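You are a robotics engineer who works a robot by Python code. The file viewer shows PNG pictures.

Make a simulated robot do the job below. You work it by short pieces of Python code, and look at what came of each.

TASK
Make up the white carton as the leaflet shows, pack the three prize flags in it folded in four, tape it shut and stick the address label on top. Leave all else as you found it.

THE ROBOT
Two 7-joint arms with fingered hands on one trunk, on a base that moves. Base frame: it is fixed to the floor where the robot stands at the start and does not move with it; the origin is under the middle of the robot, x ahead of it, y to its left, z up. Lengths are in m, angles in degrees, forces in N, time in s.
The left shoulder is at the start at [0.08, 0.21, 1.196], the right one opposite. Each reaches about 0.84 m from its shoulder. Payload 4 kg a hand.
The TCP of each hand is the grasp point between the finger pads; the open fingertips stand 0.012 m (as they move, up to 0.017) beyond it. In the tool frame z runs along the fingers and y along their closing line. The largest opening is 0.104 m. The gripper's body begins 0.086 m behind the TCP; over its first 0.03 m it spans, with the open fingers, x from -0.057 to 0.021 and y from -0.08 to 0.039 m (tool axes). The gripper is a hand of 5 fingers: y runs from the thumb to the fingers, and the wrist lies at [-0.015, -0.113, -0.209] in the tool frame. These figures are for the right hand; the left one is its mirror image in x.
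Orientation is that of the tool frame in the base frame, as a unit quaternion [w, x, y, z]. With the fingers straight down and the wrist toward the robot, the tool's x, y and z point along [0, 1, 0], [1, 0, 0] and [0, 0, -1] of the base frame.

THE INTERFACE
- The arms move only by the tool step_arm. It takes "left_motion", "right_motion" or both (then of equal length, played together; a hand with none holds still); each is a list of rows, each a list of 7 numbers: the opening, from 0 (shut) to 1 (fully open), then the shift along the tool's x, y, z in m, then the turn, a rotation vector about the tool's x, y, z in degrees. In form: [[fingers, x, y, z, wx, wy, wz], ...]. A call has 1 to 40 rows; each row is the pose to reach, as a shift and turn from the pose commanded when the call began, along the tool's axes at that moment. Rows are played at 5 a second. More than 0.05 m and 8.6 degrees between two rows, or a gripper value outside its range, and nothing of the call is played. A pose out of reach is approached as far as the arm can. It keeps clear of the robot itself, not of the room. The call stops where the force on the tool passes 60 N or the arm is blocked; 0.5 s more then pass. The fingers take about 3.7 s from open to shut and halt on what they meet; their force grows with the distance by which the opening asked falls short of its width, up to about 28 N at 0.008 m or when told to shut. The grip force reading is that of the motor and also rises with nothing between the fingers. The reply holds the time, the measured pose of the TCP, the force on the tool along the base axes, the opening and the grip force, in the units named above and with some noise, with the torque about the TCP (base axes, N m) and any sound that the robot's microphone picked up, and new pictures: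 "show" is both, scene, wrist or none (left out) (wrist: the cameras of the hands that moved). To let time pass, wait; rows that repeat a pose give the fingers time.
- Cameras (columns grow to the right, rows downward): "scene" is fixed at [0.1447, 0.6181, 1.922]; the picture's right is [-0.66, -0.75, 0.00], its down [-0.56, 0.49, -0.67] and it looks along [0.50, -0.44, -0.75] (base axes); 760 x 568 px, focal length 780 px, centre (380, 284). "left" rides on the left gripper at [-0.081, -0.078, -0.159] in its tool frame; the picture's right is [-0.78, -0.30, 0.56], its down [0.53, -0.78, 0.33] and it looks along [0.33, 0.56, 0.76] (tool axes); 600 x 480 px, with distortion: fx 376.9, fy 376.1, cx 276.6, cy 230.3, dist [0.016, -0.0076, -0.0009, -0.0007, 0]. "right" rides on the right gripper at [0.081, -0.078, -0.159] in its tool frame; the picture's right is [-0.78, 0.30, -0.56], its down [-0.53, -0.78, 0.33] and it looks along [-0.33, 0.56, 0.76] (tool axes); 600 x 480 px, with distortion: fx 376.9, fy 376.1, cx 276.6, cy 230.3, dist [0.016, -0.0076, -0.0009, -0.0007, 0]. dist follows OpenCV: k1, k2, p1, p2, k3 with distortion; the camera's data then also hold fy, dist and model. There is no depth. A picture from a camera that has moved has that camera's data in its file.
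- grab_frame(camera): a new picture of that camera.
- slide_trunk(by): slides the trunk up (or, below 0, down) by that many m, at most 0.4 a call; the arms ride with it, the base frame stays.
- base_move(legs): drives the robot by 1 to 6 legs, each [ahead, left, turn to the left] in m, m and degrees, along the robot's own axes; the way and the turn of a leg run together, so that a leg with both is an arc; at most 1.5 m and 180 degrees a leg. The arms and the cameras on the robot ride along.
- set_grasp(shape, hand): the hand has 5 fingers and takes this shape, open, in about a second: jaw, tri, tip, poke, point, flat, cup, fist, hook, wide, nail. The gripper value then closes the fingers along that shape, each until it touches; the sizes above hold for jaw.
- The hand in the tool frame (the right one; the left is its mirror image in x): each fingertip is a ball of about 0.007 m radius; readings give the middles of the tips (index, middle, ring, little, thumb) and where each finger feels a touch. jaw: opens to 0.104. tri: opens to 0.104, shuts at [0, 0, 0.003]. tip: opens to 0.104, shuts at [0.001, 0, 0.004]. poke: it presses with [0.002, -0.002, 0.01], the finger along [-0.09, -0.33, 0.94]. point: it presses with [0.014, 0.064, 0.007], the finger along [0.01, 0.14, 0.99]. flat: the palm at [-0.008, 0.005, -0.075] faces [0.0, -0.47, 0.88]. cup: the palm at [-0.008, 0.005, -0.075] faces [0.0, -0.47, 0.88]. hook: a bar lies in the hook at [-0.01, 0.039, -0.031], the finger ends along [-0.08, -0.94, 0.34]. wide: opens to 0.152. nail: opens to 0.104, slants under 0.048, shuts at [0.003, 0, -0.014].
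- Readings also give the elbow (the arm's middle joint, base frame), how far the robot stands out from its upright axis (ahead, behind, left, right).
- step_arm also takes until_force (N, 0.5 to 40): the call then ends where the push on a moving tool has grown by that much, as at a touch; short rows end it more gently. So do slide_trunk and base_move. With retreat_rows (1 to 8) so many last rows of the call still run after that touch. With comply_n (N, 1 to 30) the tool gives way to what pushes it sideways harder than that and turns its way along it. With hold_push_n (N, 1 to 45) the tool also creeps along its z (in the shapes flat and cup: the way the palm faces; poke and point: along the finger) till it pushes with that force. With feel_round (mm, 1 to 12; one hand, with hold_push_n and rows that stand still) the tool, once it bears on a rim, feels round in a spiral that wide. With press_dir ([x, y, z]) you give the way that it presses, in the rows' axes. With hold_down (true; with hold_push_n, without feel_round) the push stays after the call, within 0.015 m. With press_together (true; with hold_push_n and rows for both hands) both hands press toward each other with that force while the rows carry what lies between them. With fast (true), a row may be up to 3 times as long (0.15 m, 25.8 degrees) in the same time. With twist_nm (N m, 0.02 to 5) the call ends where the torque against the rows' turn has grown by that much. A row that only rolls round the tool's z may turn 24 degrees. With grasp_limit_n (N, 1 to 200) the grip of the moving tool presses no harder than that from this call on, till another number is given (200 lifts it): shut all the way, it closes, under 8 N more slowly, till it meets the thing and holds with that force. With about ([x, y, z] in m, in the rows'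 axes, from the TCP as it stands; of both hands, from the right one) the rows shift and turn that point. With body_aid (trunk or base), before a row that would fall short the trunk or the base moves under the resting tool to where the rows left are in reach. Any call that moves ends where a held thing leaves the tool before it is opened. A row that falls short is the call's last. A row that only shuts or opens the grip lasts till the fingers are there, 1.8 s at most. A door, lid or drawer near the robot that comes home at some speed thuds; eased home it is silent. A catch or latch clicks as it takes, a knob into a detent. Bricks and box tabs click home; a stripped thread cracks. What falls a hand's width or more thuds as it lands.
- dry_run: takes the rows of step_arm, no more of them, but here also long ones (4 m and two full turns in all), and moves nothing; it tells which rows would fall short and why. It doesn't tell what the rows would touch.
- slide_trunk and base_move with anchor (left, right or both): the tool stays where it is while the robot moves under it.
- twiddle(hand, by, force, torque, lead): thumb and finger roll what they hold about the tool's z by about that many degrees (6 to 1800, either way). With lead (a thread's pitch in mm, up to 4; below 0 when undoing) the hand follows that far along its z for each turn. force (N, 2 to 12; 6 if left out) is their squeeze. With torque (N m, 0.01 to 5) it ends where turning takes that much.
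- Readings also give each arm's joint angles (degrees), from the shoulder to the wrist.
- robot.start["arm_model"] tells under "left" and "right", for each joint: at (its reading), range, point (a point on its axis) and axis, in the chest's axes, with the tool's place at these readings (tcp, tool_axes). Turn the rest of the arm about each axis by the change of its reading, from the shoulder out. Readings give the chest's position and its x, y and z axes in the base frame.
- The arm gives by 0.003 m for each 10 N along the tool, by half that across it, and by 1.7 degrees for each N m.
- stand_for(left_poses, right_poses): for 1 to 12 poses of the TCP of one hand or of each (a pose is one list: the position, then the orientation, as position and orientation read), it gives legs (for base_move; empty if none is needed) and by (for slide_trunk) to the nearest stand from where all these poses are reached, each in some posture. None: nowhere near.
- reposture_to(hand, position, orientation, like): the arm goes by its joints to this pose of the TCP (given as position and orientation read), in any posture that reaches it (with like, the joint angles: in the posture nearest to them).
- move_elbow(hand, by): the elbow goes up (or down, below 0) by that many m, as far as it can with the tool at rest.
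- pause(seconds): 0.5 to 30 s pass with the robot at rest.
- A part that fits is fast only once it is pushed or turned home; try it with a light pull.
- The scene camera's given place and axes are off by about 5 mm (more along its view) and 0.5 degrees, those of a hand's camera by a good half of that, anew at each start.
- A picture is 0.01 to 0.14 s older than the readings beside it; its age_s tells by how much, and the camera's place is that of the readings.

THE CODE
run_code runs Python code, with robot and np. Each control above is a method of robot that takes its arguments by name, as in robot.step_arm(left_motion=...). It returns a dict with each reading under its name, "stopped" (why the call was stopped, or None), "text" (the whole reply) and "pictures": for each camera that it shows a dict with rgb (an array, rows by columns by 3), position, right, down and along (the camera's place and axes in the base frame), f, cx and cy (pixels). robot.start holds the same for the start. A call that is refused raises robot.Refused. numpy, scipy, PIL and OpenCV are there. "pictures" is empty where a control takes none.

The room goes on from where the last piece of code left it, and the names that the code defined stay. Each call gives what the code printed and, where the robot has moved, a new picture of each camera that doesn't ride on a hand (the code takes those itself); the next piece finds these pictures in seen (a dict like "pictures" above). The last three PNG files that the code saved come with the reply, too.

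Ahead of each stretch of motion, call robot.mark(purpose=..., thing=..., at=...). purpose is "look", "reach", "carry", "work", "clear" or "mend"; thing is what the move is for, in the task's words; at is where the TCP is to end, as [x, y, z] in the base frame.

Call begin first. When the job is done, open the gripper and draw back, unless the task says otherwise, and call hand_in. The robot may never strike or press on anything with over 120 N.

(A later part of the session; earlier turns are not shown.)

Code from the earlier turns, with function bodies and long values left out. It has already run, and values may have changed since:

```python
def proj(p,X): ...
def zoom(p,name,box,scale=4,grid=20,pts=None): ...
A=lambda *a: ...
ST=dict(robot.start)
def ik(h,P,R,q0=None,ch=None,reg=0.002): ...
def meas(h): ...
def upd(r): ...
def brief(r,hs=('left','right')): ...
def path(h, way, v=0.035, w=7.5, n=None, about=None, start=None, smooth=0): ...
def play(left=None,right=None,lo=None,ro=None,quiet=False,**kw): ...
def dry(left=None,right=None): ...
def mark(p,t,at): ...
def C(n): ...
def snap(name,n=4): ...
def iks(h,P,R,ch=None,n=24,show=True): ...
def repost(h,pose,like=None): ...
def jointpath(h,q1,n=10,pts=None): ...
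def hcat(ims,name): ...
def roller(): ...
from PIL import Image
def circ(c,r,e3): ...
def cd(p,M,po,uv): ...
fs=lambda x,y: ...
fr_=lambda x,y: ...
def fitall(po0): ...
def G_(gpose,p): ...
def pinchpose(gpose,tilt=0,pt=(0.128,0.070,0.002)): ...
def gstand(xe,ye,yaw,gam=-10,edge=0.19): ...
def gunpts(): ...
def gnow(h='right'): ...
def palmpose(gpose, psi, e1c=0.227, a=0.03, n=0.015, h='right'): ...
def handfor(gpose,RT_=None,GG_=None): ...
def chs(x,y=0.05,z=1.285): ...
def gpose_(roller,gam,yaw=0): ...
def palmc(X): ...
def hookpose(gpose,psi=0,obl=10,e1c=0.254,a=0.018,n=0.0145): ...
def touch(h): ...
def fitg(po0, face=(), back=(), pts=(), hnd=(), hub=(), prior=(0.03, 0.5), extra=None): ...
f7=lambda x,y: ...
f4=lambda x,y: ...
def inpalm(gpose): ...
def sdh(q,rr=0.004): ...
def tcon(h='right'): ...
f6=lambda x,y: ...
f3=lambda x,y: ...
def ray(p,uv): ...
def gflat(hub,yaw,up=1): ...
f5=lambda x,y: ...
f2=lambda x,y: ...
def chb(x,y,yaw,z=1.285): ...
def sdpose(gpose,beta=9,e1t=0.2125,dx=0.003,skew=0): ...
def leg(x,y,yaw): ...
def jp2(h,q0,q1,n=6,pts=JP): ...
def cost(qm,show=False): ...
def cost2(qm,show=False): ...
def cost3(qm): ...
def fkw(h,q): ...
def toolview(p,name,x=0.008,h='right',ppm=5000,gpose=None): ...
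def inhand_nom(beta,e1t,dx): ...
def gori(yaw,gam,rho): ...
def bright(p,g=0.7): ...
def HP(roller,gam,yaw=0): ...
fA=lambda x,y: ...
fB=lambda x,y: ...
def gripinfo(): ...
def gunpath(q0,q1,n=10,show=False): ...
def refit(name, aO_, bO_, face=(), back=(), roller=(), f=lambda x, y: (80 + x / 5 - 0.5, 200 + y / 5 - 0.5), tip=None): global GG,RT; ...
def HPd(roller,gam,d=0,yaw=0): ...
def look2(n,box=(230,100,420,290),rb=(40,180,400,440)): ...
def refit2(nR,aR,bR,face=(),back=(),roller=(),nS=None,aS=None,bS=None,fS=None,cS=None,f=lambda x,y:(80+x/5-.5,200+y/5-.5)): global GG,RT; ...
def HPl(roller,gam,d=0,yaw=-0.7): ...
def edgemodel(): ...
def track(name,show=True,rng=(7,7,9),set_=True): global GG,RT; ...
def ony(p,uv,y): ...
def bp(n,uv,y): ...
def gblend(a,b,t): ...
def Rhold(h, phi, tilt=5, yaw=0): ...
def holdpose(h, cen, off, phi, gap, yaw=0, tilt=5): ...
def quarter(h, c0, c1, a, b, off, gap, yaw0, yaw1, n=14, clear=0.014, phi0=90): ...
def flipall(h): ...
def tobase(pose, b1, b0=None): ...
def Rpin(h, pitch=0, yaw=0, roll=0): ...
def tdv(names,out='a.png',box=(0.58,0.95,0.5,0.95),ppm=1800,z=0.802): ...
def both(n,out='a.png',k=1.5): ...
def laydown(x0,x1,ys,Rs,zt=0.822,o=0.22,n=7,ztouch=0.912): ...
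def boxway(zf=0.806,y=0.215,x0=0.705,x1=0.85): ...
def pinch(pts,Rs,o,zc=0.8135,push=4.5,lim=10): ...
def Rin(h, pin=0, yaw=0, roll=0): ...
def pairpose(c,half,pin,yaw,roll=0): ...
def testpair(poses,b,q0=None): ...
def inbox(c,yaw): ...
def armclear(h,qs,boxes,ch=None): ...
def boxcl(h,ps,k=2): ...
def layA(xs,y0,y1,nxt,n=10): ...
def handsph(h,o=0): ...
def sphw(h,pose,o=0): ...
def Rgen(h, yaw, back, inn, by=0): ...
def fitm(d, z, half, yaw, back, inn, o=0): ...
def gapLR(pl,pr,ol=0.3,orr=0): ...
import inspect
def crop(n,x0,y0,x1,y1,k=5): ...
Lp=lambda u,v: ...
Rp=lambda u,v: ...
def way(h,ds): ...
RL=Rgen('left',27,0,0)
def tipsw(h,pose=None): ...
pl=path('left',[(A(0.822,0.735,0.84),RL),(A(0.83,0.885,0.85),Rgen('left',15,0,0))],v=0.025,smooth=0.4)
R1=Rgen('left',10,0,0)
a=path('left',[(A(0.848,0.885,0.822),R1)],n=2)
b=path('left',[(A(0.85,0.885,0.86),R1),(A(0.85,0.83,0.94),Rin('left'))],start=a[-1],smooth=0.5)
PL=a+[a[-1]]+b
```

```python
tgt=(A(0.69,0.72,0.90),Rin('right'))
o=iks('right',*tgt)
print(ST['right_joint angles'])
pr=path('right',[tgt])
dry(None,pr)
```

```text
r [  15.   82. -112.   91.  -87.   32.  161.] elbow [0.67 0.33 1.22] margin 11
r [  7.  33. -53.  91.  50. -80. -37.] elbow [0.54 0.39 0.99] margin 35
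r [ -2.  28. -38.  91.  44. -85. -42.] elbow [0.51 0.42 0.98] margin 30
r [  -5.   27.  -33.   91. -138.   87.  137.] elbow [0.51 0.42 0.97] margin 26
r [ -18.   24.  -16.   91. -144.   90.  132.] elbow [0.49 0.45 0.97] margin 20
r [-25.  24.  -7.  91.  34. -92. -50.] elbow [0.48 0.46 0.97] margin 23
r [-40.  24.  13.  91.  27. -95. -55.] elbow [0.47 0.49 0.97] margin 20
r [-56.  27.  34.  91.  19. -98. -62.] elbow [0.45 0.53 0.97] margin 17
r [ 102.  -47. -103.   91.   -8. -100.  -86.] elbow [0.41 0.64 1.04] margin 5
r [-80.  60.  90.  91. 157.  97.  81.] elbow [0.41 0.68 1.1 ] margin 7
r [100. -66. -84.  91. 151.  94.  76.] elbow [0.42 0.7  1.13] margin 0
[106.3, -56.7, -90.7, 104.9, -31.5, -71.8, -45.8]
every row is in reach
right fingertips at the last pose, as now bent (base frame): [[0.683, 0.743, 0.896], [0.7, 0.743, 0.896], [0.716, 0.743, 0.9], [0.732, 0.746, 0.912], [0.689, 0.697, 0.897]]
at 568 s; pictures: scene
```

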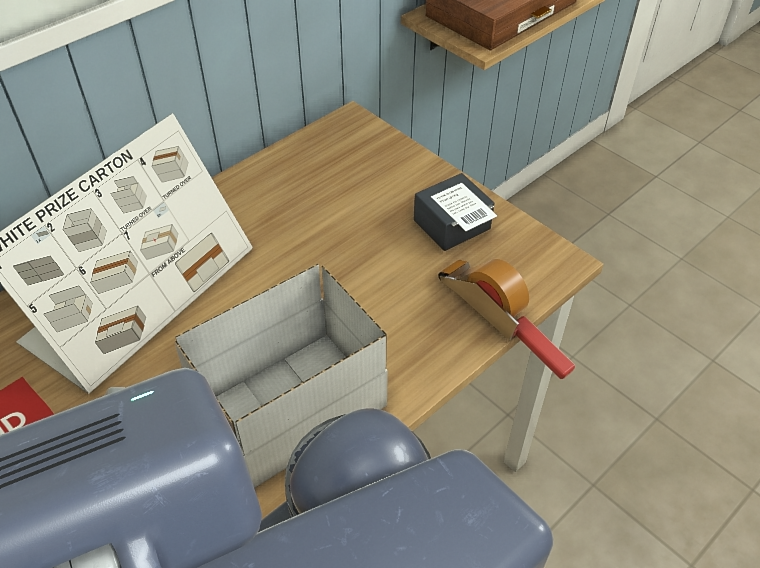

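```python
q1=[7,33,-53,91,50,-80,-37]
J=jointpath('right',q1)
WL,rl=sphw('left',meas('left'),0.3)
for j in J: print(j.mean(0).round(2),'minz %.3f'%j[:,2].min(),'miny %.3f'%j[:,1].min(),'left %.3f'%(np.linalg.norm(j[:,None]-WL[None],axis=2)-rl[None]).min())
q0=A(ST['right_joint angles']);qs=[q0+(A(q1)-q0)*s for s in np.linspace(0,1,11)]
print(armclear('right',qs,[((0.768,0.255),-96)]*11))
```

```text
[0.82 0.56 1.01] minz 0.952 miny 0.509 left 0.164
[0.78 0.61 0.96] minz 0.898 miny 0.538 left 0.133
[0.74 0.64 0.91] minz 0.851 miny 0.550 left 0.152
[0.71 0.65 0.88] minz 0.813 miny 0.551 left 0.181
[0.68 0.65 0.85] minz 0.787 miny 0.545 left 0.209
[0.67 0.64 0.84] minz 0.774 miny 0.537 left 0.227
[0.67 0.64 0.84] minz 0.775 miny 0.532 left 0.225
[0.68 0.65 0.86] minz 0.790 miny 0.535 left 0.204
[0.69 0.67 0.88] minz 0.820 miny 0.548 left 0.165
[0.7  0.71 0.92] minz 0.864 miny 0.573 left 0.115
[0.69 0.75 0.98] minz 0.921 miny 0.609 left 0.088
[0.189 0.178 0.174 0.17  0.164 0.156 0.147 0.14  0.133 0.128 0.122]
at 568 s; pictures: none, as the robot has not moved
```

```python
mark('reach','blue prize flag',[0.681,0.757,0.836])
r=upd(robot.move_elbow(hand='right',by=-0.14));brief(r,['right']);print(ST['right_elbow'])
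pr=path('right',[(A(0.70,0.71,0.90),Rin('right',0,-10)),(A(0.681,0.757,0.836),Rin('right'))],smooth=0.5)
pl=path('left',[(A(0.852,0.765,0.88),Rin('left')),(A(0.852,0.757,0.836),Rin('left'))],n=len(pr),smooth=0.5)
print([gapLR(a,b,0.3,0.3) for a,b in zip(pl,pr)])
dry(pl,pr)
```

```text
t 568.7 stopped: None
  r P [0.7994 0.5559 0.9308] err [-0.6  0.9  0.8] 0.1deg F [0.0, 0.1, 0.3] T [-0.21, 0.04, -0.04] open 0.0307 gf 0.0 q [106, -56, -90, 104, -31, -71, -45]
  | right hand out of reach, approached as far as the arm can: row 1
  | stops so far: 1, the hardest at 62 N
[0.44, 0.666, 1.085]
[np.float64(0.169), np.float64(0.142), np.float64(0.118), np.float64(0.1), np.float64(0.088), np.float64(0.07), np.float64(0.057), np.float64(0.058), np.float64(0.069), np.float64(0.076), np.float64(0.076)]
every row is in reach
left fingertips at the last pose, as now bent (base frame): [[0.846, 0.737, 0.83], [0.863, 0.737, 0.83], [0.879, 0.736, 0.834], [0.895, 0.734, 0.847], [0.852, 0.778, 0.831]]
right fingertips at the last pose, as now bent (base frame): [[0.674, 0.78, 0.832], [0.691, 0.78, 0.832], [0.707, 0.78, 0.836], [0.723, 0.783, 0.848], [0.68, 0.734, 0.833]]
at 569 s; pictures: scene
```

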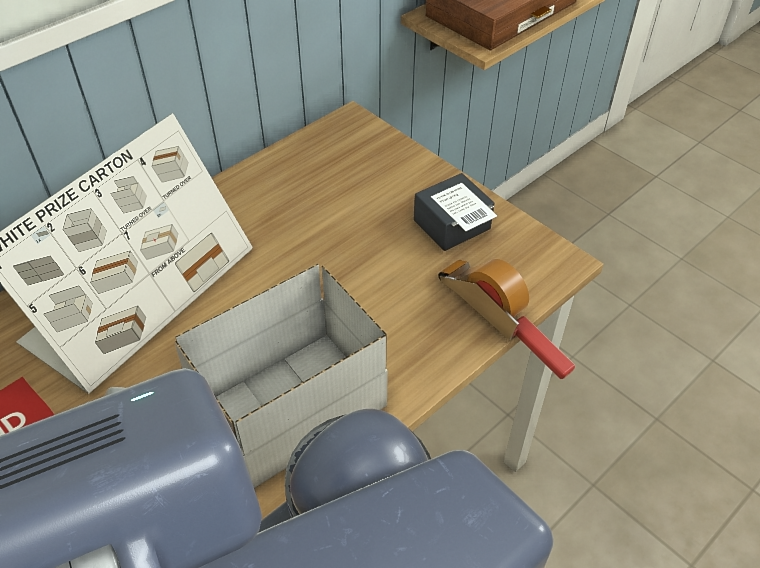

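```python
tgt=(A(0.69,0.70,0.94),Rin('right'))
q,e,a,el=ik('right',*tgt,A(7,33,-53,91,50,-80,-37));print(q.round(0),e,a,el)
try:
    r=repost('right',tgt,like=q);print(ST['right_elbow'])
except robot.Refused as ex: print('refused',ex)
```

```text
[ 10.  35. -51.  96.  53. -87. -35.] 1.0288642724980052e-06 0.00011326036870398714 [0.5471 0.3796 0.9988]
t 572.5 stopped: None
  r P [0.6902 0.7002 0.9407] err [0.2 0.2 0.7] 0.0deg F [1.3, -1.5, -0.4] T [0.02, 0.32, -0.09] open 0.0316 gf 0.1 q [8, 35, -49, 96, 52, -87, -34]
  | stops so far: 1, the hardest at 62 N
[0.545, 0.381, 0.996]
at 573 s; pictures: scene
```

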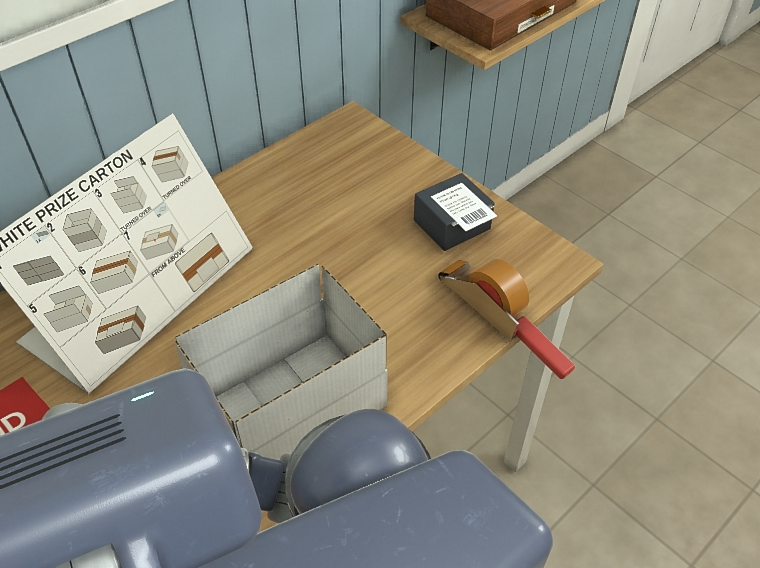

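```python
snap('R151');snap('L151');tdv(['L151','R151'],'t151.png',box=(0.58,0.95,0.52,0.97))
pr=path('right',[(A(0.681,0.752,0.875),Rin('right')),(A(0.681,0.757,0.836),Rin('right'))],n=5,smooth=0.5)
pl=path('left',[(A(0.852,0.762,0.875),Rin('left')),(A(0.852,0.757,0.836),Rin('left'))],n=5,smooth=0.5)
print([gapLR(a,b,0.3,0.3) for a,b in zip(pl,pr)])
dry(pl,pr)
r=play(pl,pr,lo=0.3,ro=0.3)
snap('L152');snap('R152')
def landing(n,out):
    ims=[]
    for h,s in(('left','L'),('right','R')):
        T=tipsw(h);T[:,2]=0.801
        zoom(C(s+str(n)),'/tmp/zz%s.jpg'%s,(0,0,600,480),1.5,0,T[[0,1,2,4]]);ims.append(Image.open('/tmp/zz%s.jpg'%s).copy())
    hcat(ims,out)
landing(152,'a152.png')
```

```text
[np.float64(0.088), np.float64(0.083), np.float64(0.086), np.float64(0.081), np.float64(0.076)]
every row is in reach
left fingertips at the last pose, as now bent (base frame): [[0.846, 0.737, 0.83], [0.863, 0.737, 0.83], [0.879, 0.736, 0.834], [0.895, 0.734, 0.847], [0.852, 0.778, 0.831]]
right fingertips at the last pose, as now bent (base frame): [[0.675, 0.78, 0.832], [0.692, 0.78, 0.833], [0.708, 0.78, 0.836], [0.724, 0.783, 0.848], [0.681, 0.733, 0.833]]
t 574.6 stopped: None
  l P [0.8514 0.7569 0.8345] err [-0.6 -0.1 -1.5] 0.5deg F [2.2, -2.1, -1.8] T [0.17, 0.38, -0.14] open 0.0299 gf 0.1 q [27, 48, -54, 53, 74, -79, -80]
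  r P [0.6815 0.757  0.8362] err [0.5 0.  0.2] 0.1deg F [1.0, -0.3, 1.4] T [-0.29, 0.1, 0.2] open 0.0316 gf 0.1 q [0, 29, -53, 81, 45, -69, -39]
  | left joints allow a turn about the tool's z of: [50.0, -110.0]
  | right joints allow a turn about the tool's z of: [150.0, -110.0]
  | stops so far: 1, the hardest at 62 N
at 575 s; pictures: scene, t.png, t151.png, a152.png
```

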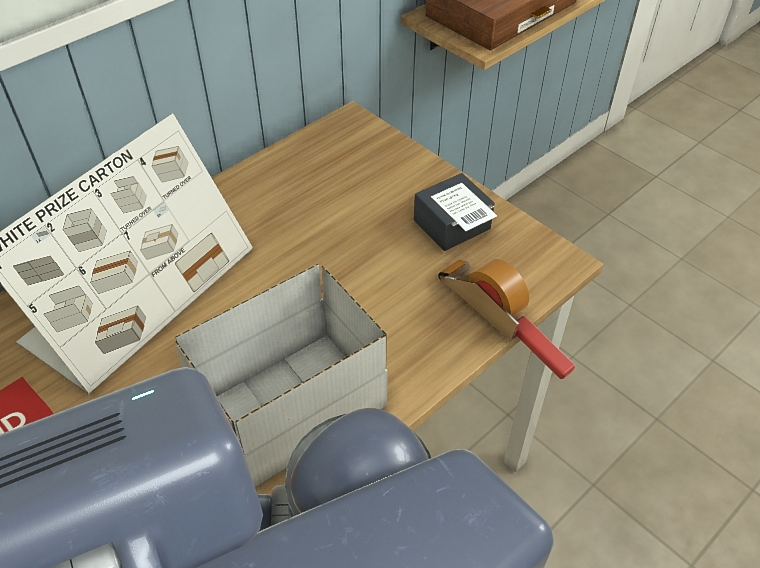

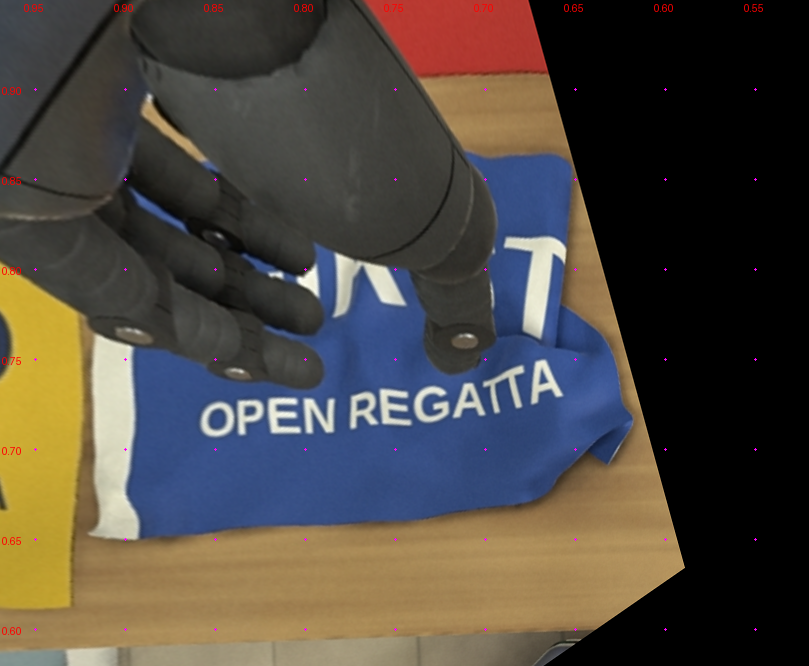

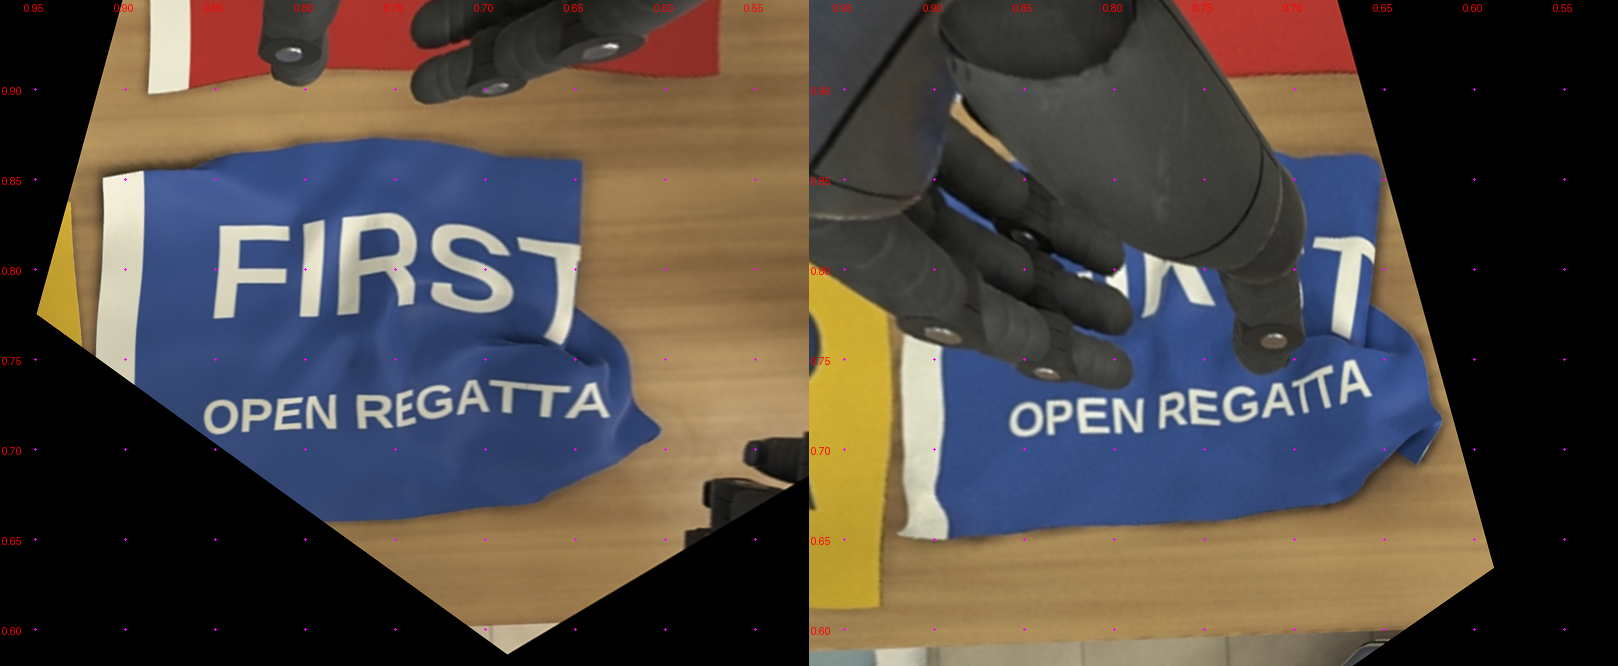

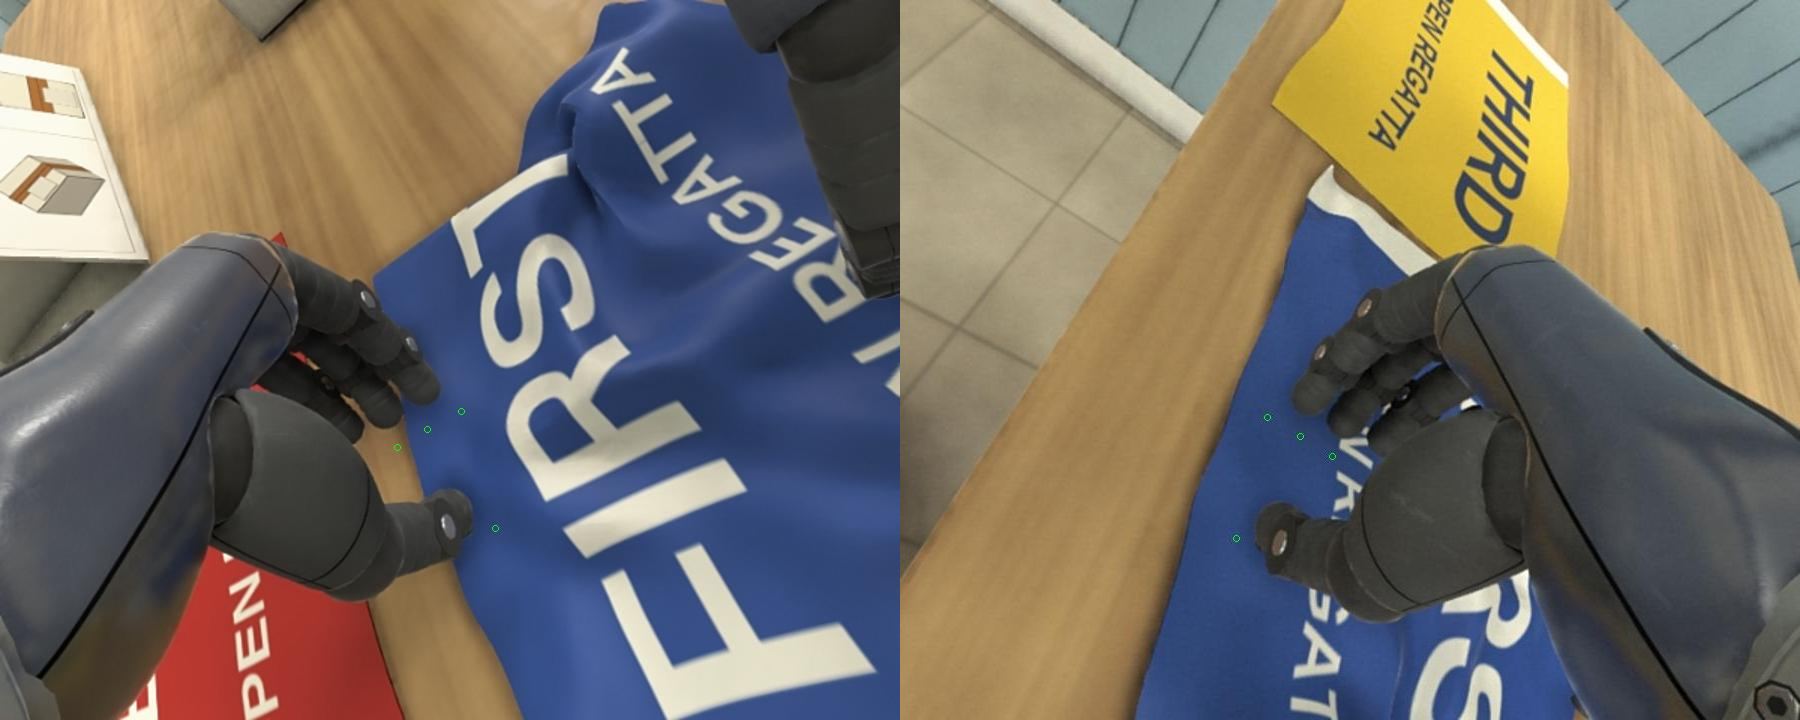

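```python
r=pinch({'left':(0.851,0.757),'right':(0.680,0.760)},{'left':Rin('left'),'right':Rin('right')},0.3)
snap('L153');snap('R153');both(153,'a153.png')
```

```text
t 577.9 stopped: None
  l P [0.8504 0.7568 0.8133] err [-0.6 -0.2 -0.2] 0.5deg F [0.7, -2.7, 3.2] T [0.4, 0.09, -0.29] open 0.0 gf 10.2 q [25, 47, -54, 49, 74, -77, -83]
  r P [0.6802 0.7594 0.8137] err [ 0.2 -0.6  0.2] 0.2deg F [-0.9, -1.0, 3.0] T [-0.1, -0.22, -0.07] open 0.0 gf 10.5 q [0, 27, -53, 77, 45, -65, -41]
  | left_mean force: [1.09, -3.17, 4.29]
  | right_mean force: [-0.2, -0.01, 4.32]
  | left joints allow a turn about the tool's z of: [40.0, -110.0]
  | right joints allow a turn about the tool's z of: [150.0, -110.0]
  | stops so far: 1, the hardest at 62 N
left [[-0.0068, 0.0036, 0.0054], [0.0106, 0.0064, 0.0039], [0.0273, -0.0005, 0.0004], [0.0411, 0.0013, -0.0135], [0.0012, -0.0081, 0.0029]]
right [[0.0058, 0.0045, 0.0043], [-0.0106, 0.0089, 0.0048], [-0.0286, 0.0002, -0.0003], [-0.0416, 0.0018, -0.0126], [0.001, -0.0105, 0.0036]]
at 578 s; pictures: scene, a153.png
```

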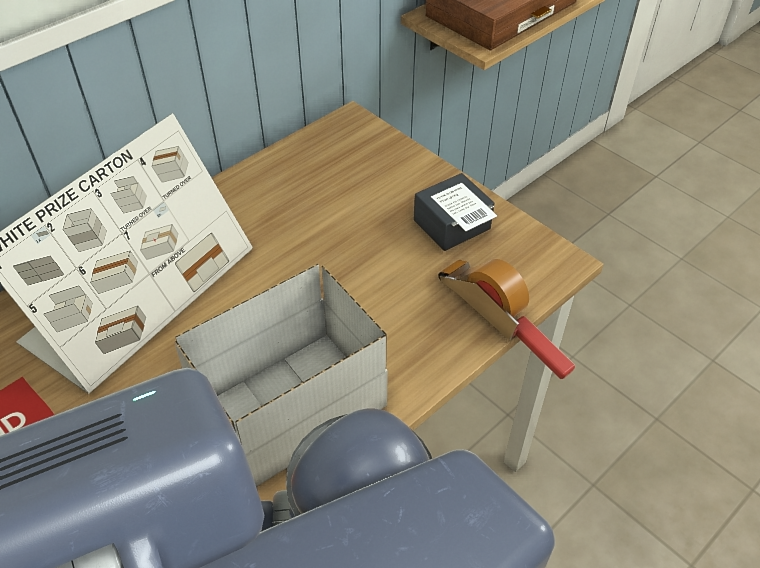

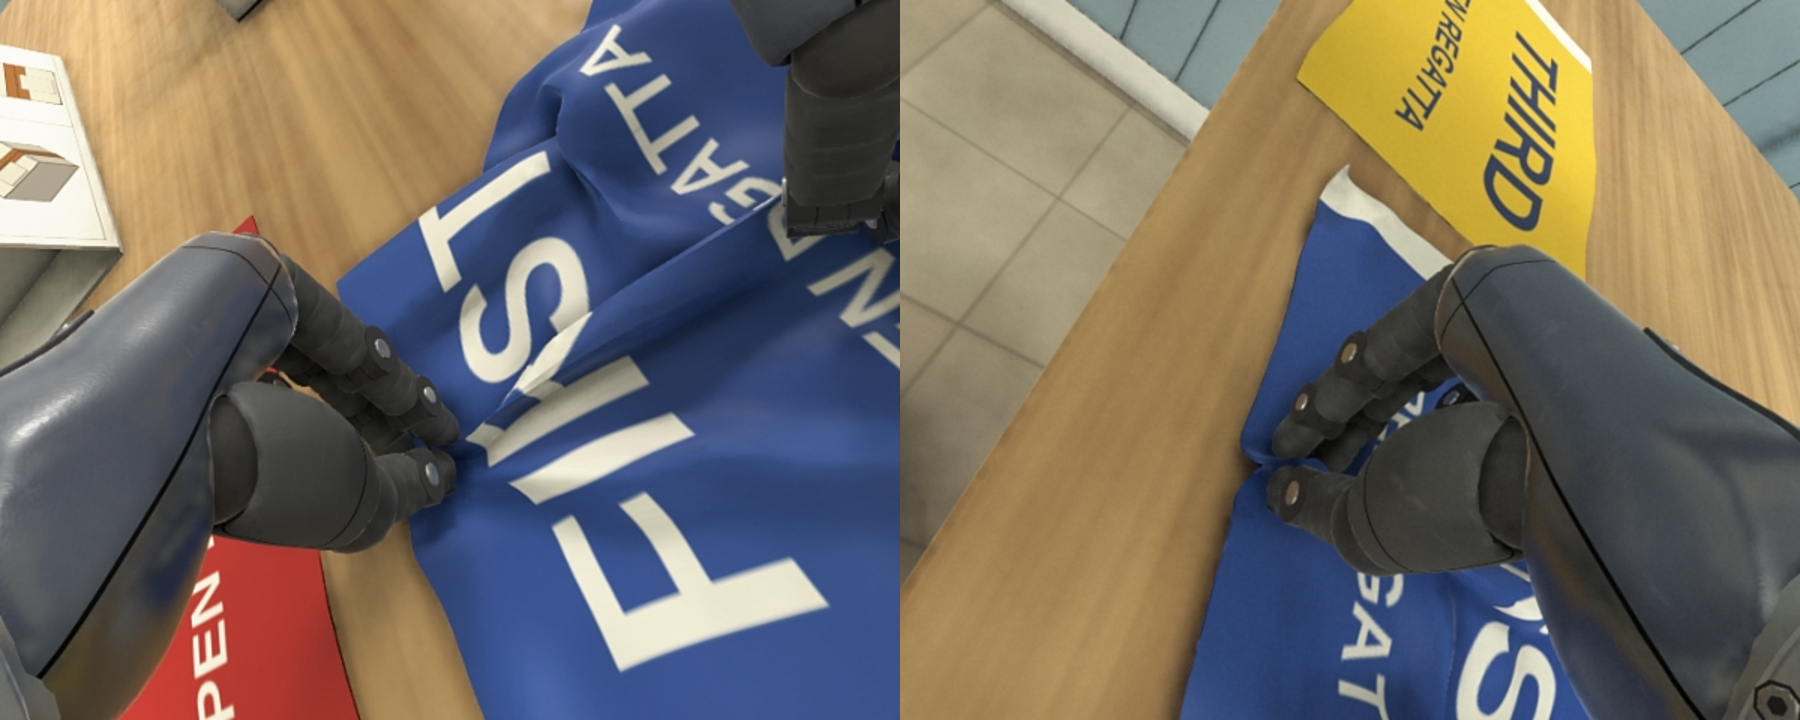

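```python
mark('work','blue prize flag',[0.765,0.79,1.0])
pl=path('left',[(A(0.852,0.76,0.87),Rin('left')),(A(0.848,0.79,1.0),Rin('left'))],n=8,smooth=0.5)
pr=path('right',[(A(0.677,0.762,0.87),Rin('right')),(A(0.671,0.79,1.0),Rin('right'))],n=8,smooth=0.5)
dry(pl,pr)
r=play(pl,pr,lo=0,ro=0)
snap('L154');snap('R154');both(154,'a154.png')
```

```text
every row is in reach
left fingertips at the last pose, as now bent (base frame): [[0.841, 0.786, 0.992], [0.859, 0.784, 0.994], [0.875, 0.79, 0.998], [0.89, 0.788, 1.011], [0.849, 0.798, 0.995]]
right fingertips at the last pose, as now bent (base frame): [[0.665, 0.795, 0.995], [0.682, 0.8, 0.994], [0.699, 0.791, 0.999], [0.713, 0.793, 1.011], [0.67, 0.78, 0.995]]
t 580.0 stopped: None
  l P [0.8472 0.7905 0.9983] err [-0.8  0.5 -1.7] 0.3deg F [-1.6, -1.1, 0.5] T [0.3, -0.01, -0.18] open 0.0 gf 9.6 q [32, 60, -48, 68, 79, -97, -65]
  r P [0.6714 0.7911 0.9987] err [ 0.4  1.1 -1.3] 0.0deg F [2.3, -0.2, -0.9] T [0.08, 0.03, 0.05] open 0.0 gf 9.6 q [-10, 47, -45, 90, 51, -86, -19]
  | left joints allow a turn about the tool's z of: [100.0, -110.0]
  | right joints allow a turn about the tool's z of: [90.0, -110.0]
  | stops so far: 1, the hardest at 62 N
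at 580 s; pictures: scene, a154.png
```

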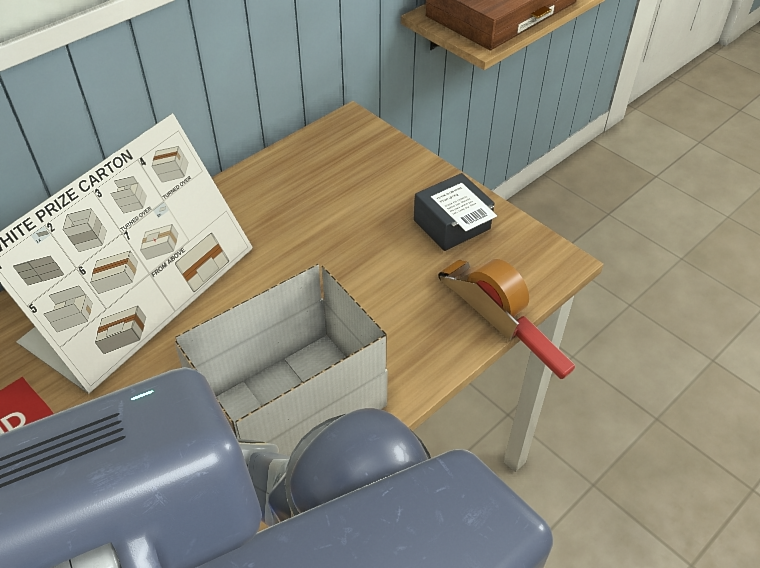

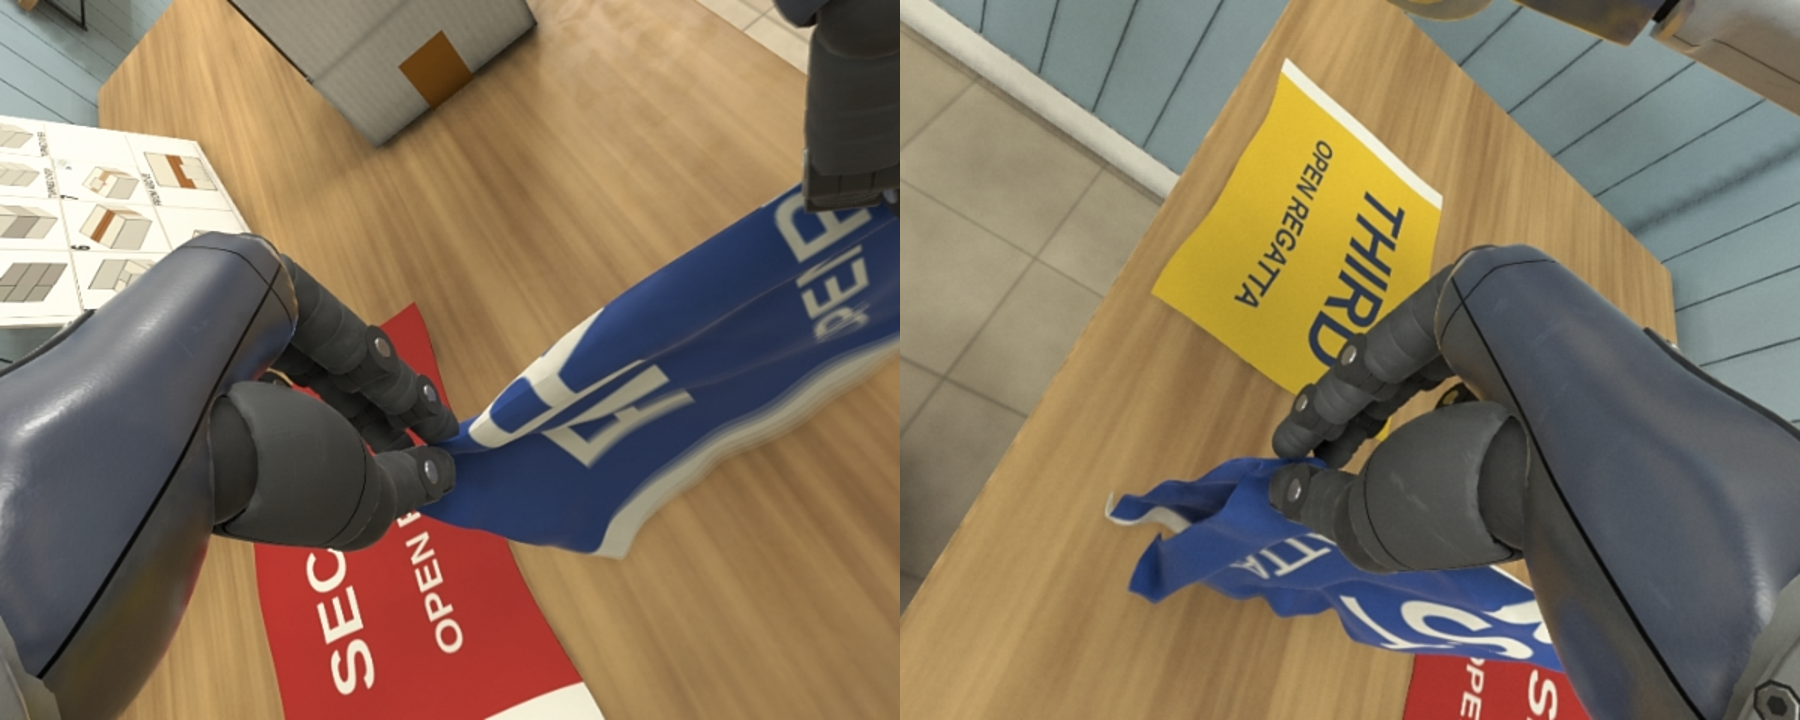

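```python
snap('R155',6);snap('L155',6)
p=C('R155')
pts=np.array([(x,0.79,z) for x in (0.65,0.76,0.87) for z in (0.85,0.90,0.95)])
zoom(p,'z155.png',(120,280,480,480),4,0,pts);print(np.round(proj(p,pts)))
print(p['position'],C('L155')['position'])
zoom(C('L155'),'y155.png',(260,100,600,400),4,0,pts)
```

```text
[[145. 329.]
 [167. 319.]
 [196. 305.]
 [258. 385.]
 [292. 384.]
 [336. 383.]
 [348. 431.]
 [389. 435.]
 [440. 440.]]
[0.5904 0.7173 1.1537] [0.7664 0.8668 1.1546]
at 582 s; pictures: z155.png, y155.png
```

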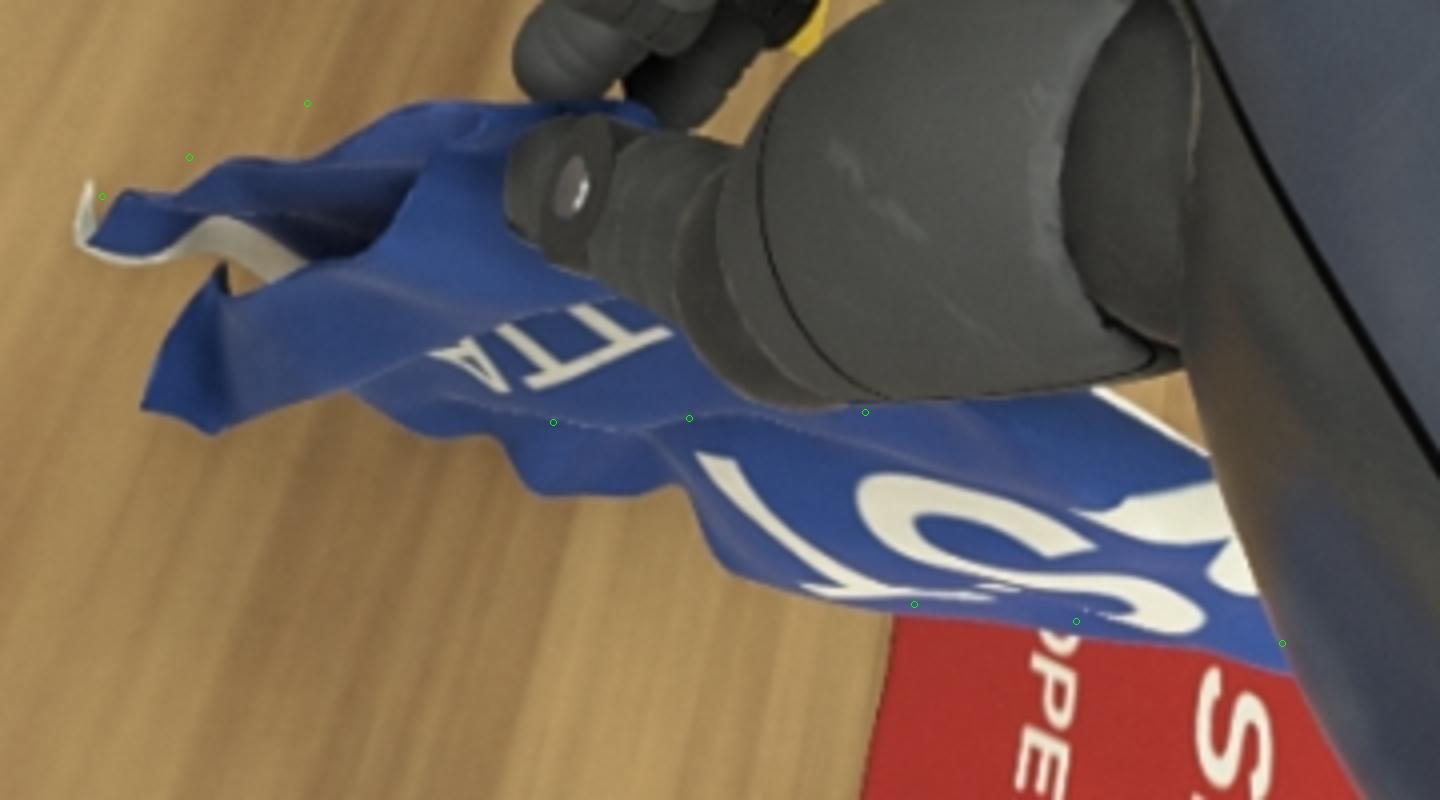

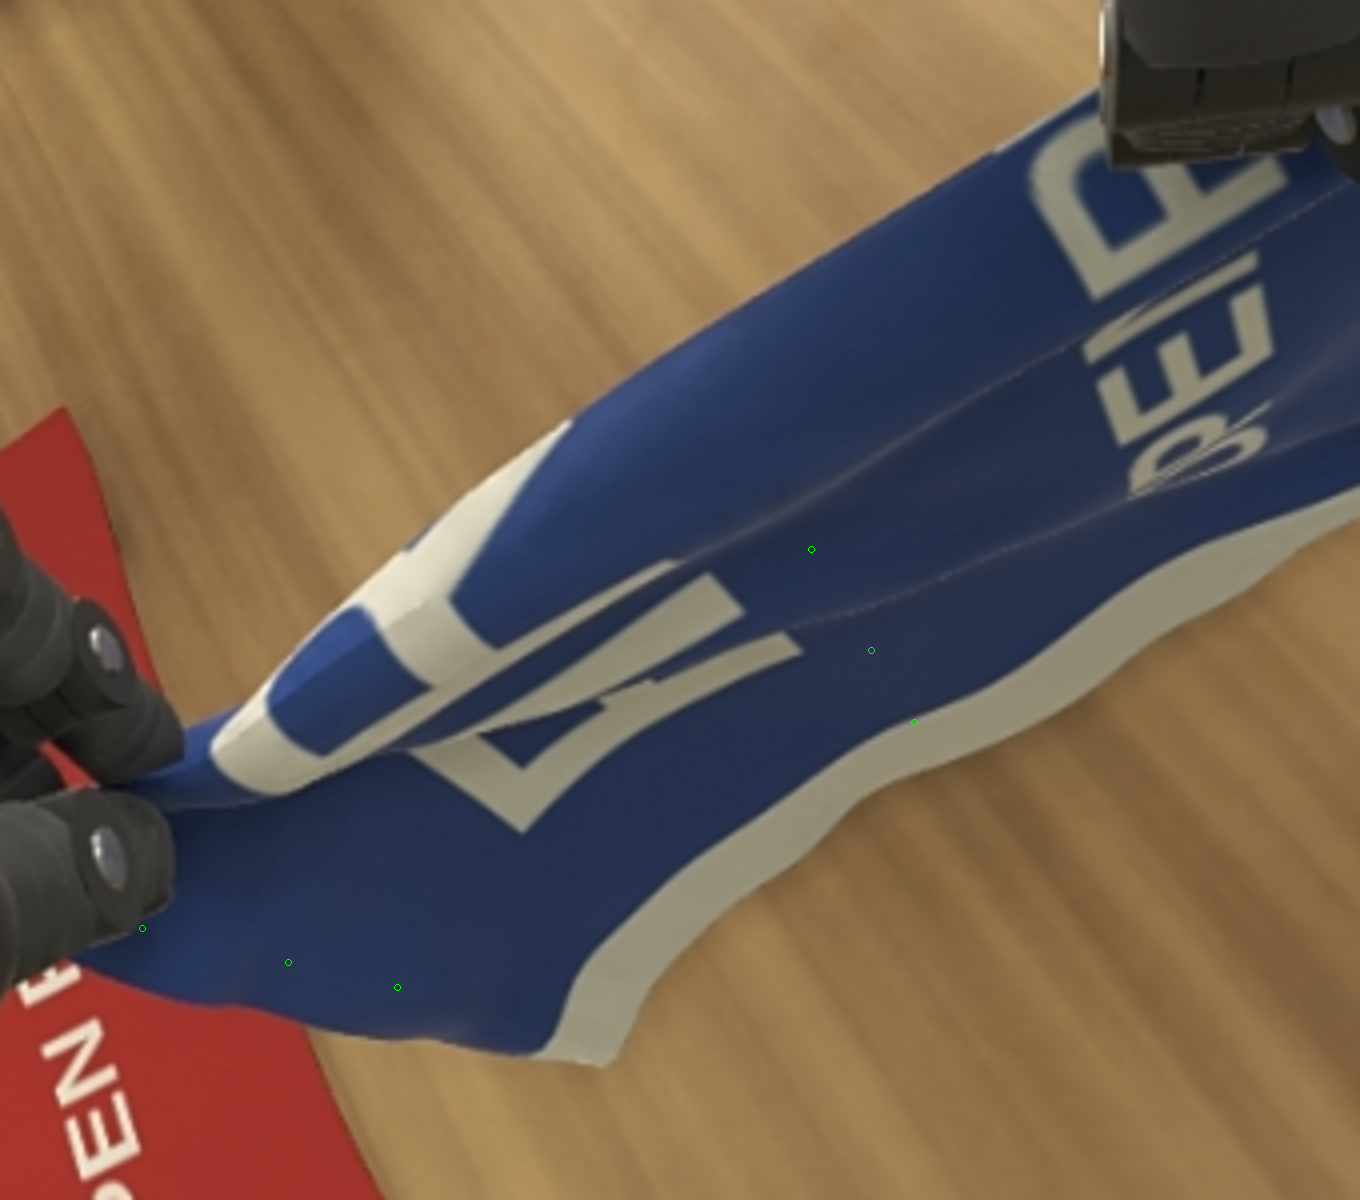

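```python
mark('work','blue prize flag',[0.76,0.642,0.822])
nxt={'left':[(A(0.81,0.74,0.90),Rgen('left',55,0,0)),(A(0.76,0.79,0.91),Rgen('left',15,0,0))],'right':[(A(0.70,0.60,0.90),Rgen('right',65,0,0)),(A(0.74,0.58,0.92),Rgen('right',35,0,0))]}
def layA2(xs,y0,y1,nxt,n=10,m=12):
    s=np.sign(y1-y0);out={}
    for h in xs:
        a=path(h,[(A(xs[h],y0,0.962),Rin(h)),(A(xs[h],y1-s*0.025,0.832),Rin(h)),(A(xs[h],y1,0.822),Rin(h))],n=n,smooth=0.4)
        b=[a[-1]]+path(h,[(a[-1][0]+A(0,0,0.035),Rin(h))]+nxt[h],start=a[-1],n=m,smooth=0.5)
        out[h]=a+b
    return out,[0]*n+[0.22]*(m+1)
ps,oo=layA2({'left':0.848,'right':0.671},0.79,0.640,nxt)
print([gapLR(a,b,0.22,0.22) for a,b in zip(ps['left'],ps['right'])])
print(boxcl('right',ps['right']))
dry(ps['left'],ps['right'])
```

```text
[np.float64(0.078), np.float64(0.078), np.float64(0.078), np.float64(0.078), np.float64(0.078), np.float64(0.078), np.float64(0.078), np.float64(0.078), np.float64(0.078), np.float64(0.078), np.float64(0.078), np.float64(0.084), np.float64(0.081), np.float64(0.07), np.float64(0.068), np.float64(0.075), np.float64(0.09), np.float64(0.103), np.float64(0.11), np.float64(0.113), np.float64(0.12), np.float64(0.105), np.float64(0.092)]
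(27, np.float64(0.0), np.float64(0.115), array([ 21.,  14., -43., 112.,  16., -85.,  -7.]))
every row is in reach
left fingertips at the last pose, as now bent (base frame): [[0.763, 0.782, 0.902], [0.769, 0.799, 0.903], [0.767, 0.816, 0.907], [0.773, 0.83, 0.92], [0.753, 0.793, 0.904]]
right fingertips at the last pose, as now bent (base frame): [[0.74, 0.588, 0.915], [0.755, 0.578, 0.913], [0.756, 0.558, 0.919], [0.766, 0.548, 0.932], [0.732, 0.575, 0.915]]
at 582 s; pictures: scene
```

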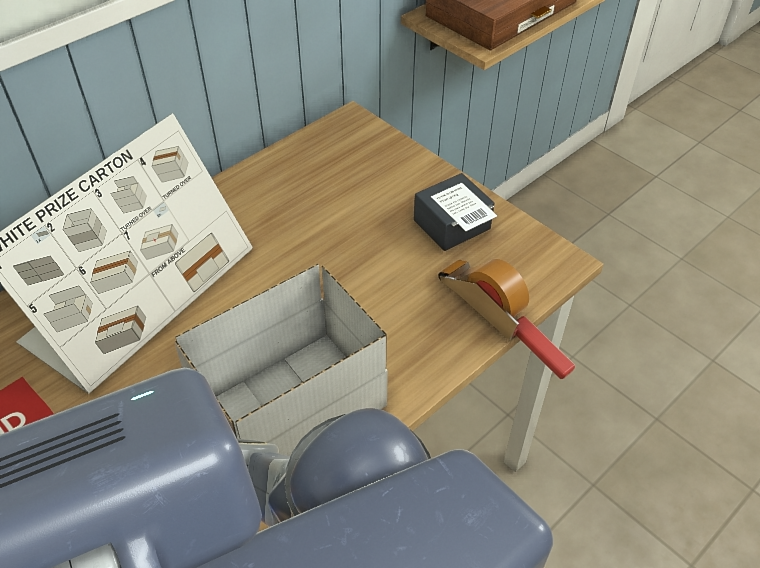

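```python
nxt['right']=[(A(0.70,0.60,0.90),Rgen('right',70,0,0)),(A(0.75,0.58,0.92),Rgen('right',42,0,0))]
ps,oo=layA2({'left':0.848,'right':0.671},0.79,0.640,nxt)
r=play(ps['left'],ps['right'],lo=oo,ro=oo)
snap('L156');snap('R156');both(156,'a156.png');tdv(['L156','R156'],'t156.png',box=(0.58,0.95,0.52,0.92))
```

```text
t 588.6 stopped: None
  l P [0.7599 0.7896 0.9083] err [-0.1 -0.4 -1.7] 0.2deg F [-0.2, -5.0, 0.7] T [0.71, -0.12, 0.26] open 0.0246 gf 0.0 q [51, 11, -58, 113, 13, -82, -2]
  r P [0.75   0.5806 0.9183] err [ 0.   0.6 -1.7] 0.2deg F [0.9, 1.0, 1.0] T [-0.43, 0.35, -0.05] open 0.0246 gf 0.1 q [24, 17, -45, 108, 23, -84, -13]
  | left joints allow a turn about the tool's z of: [210.0, -70.0]
  | right joints allow a turn about the tool's z of: [80.0, -190.0]
  | stops so far: 1, the hardest at 62 N
at 589 s; pictures: scene, a156.png, t.png, t156.png
```

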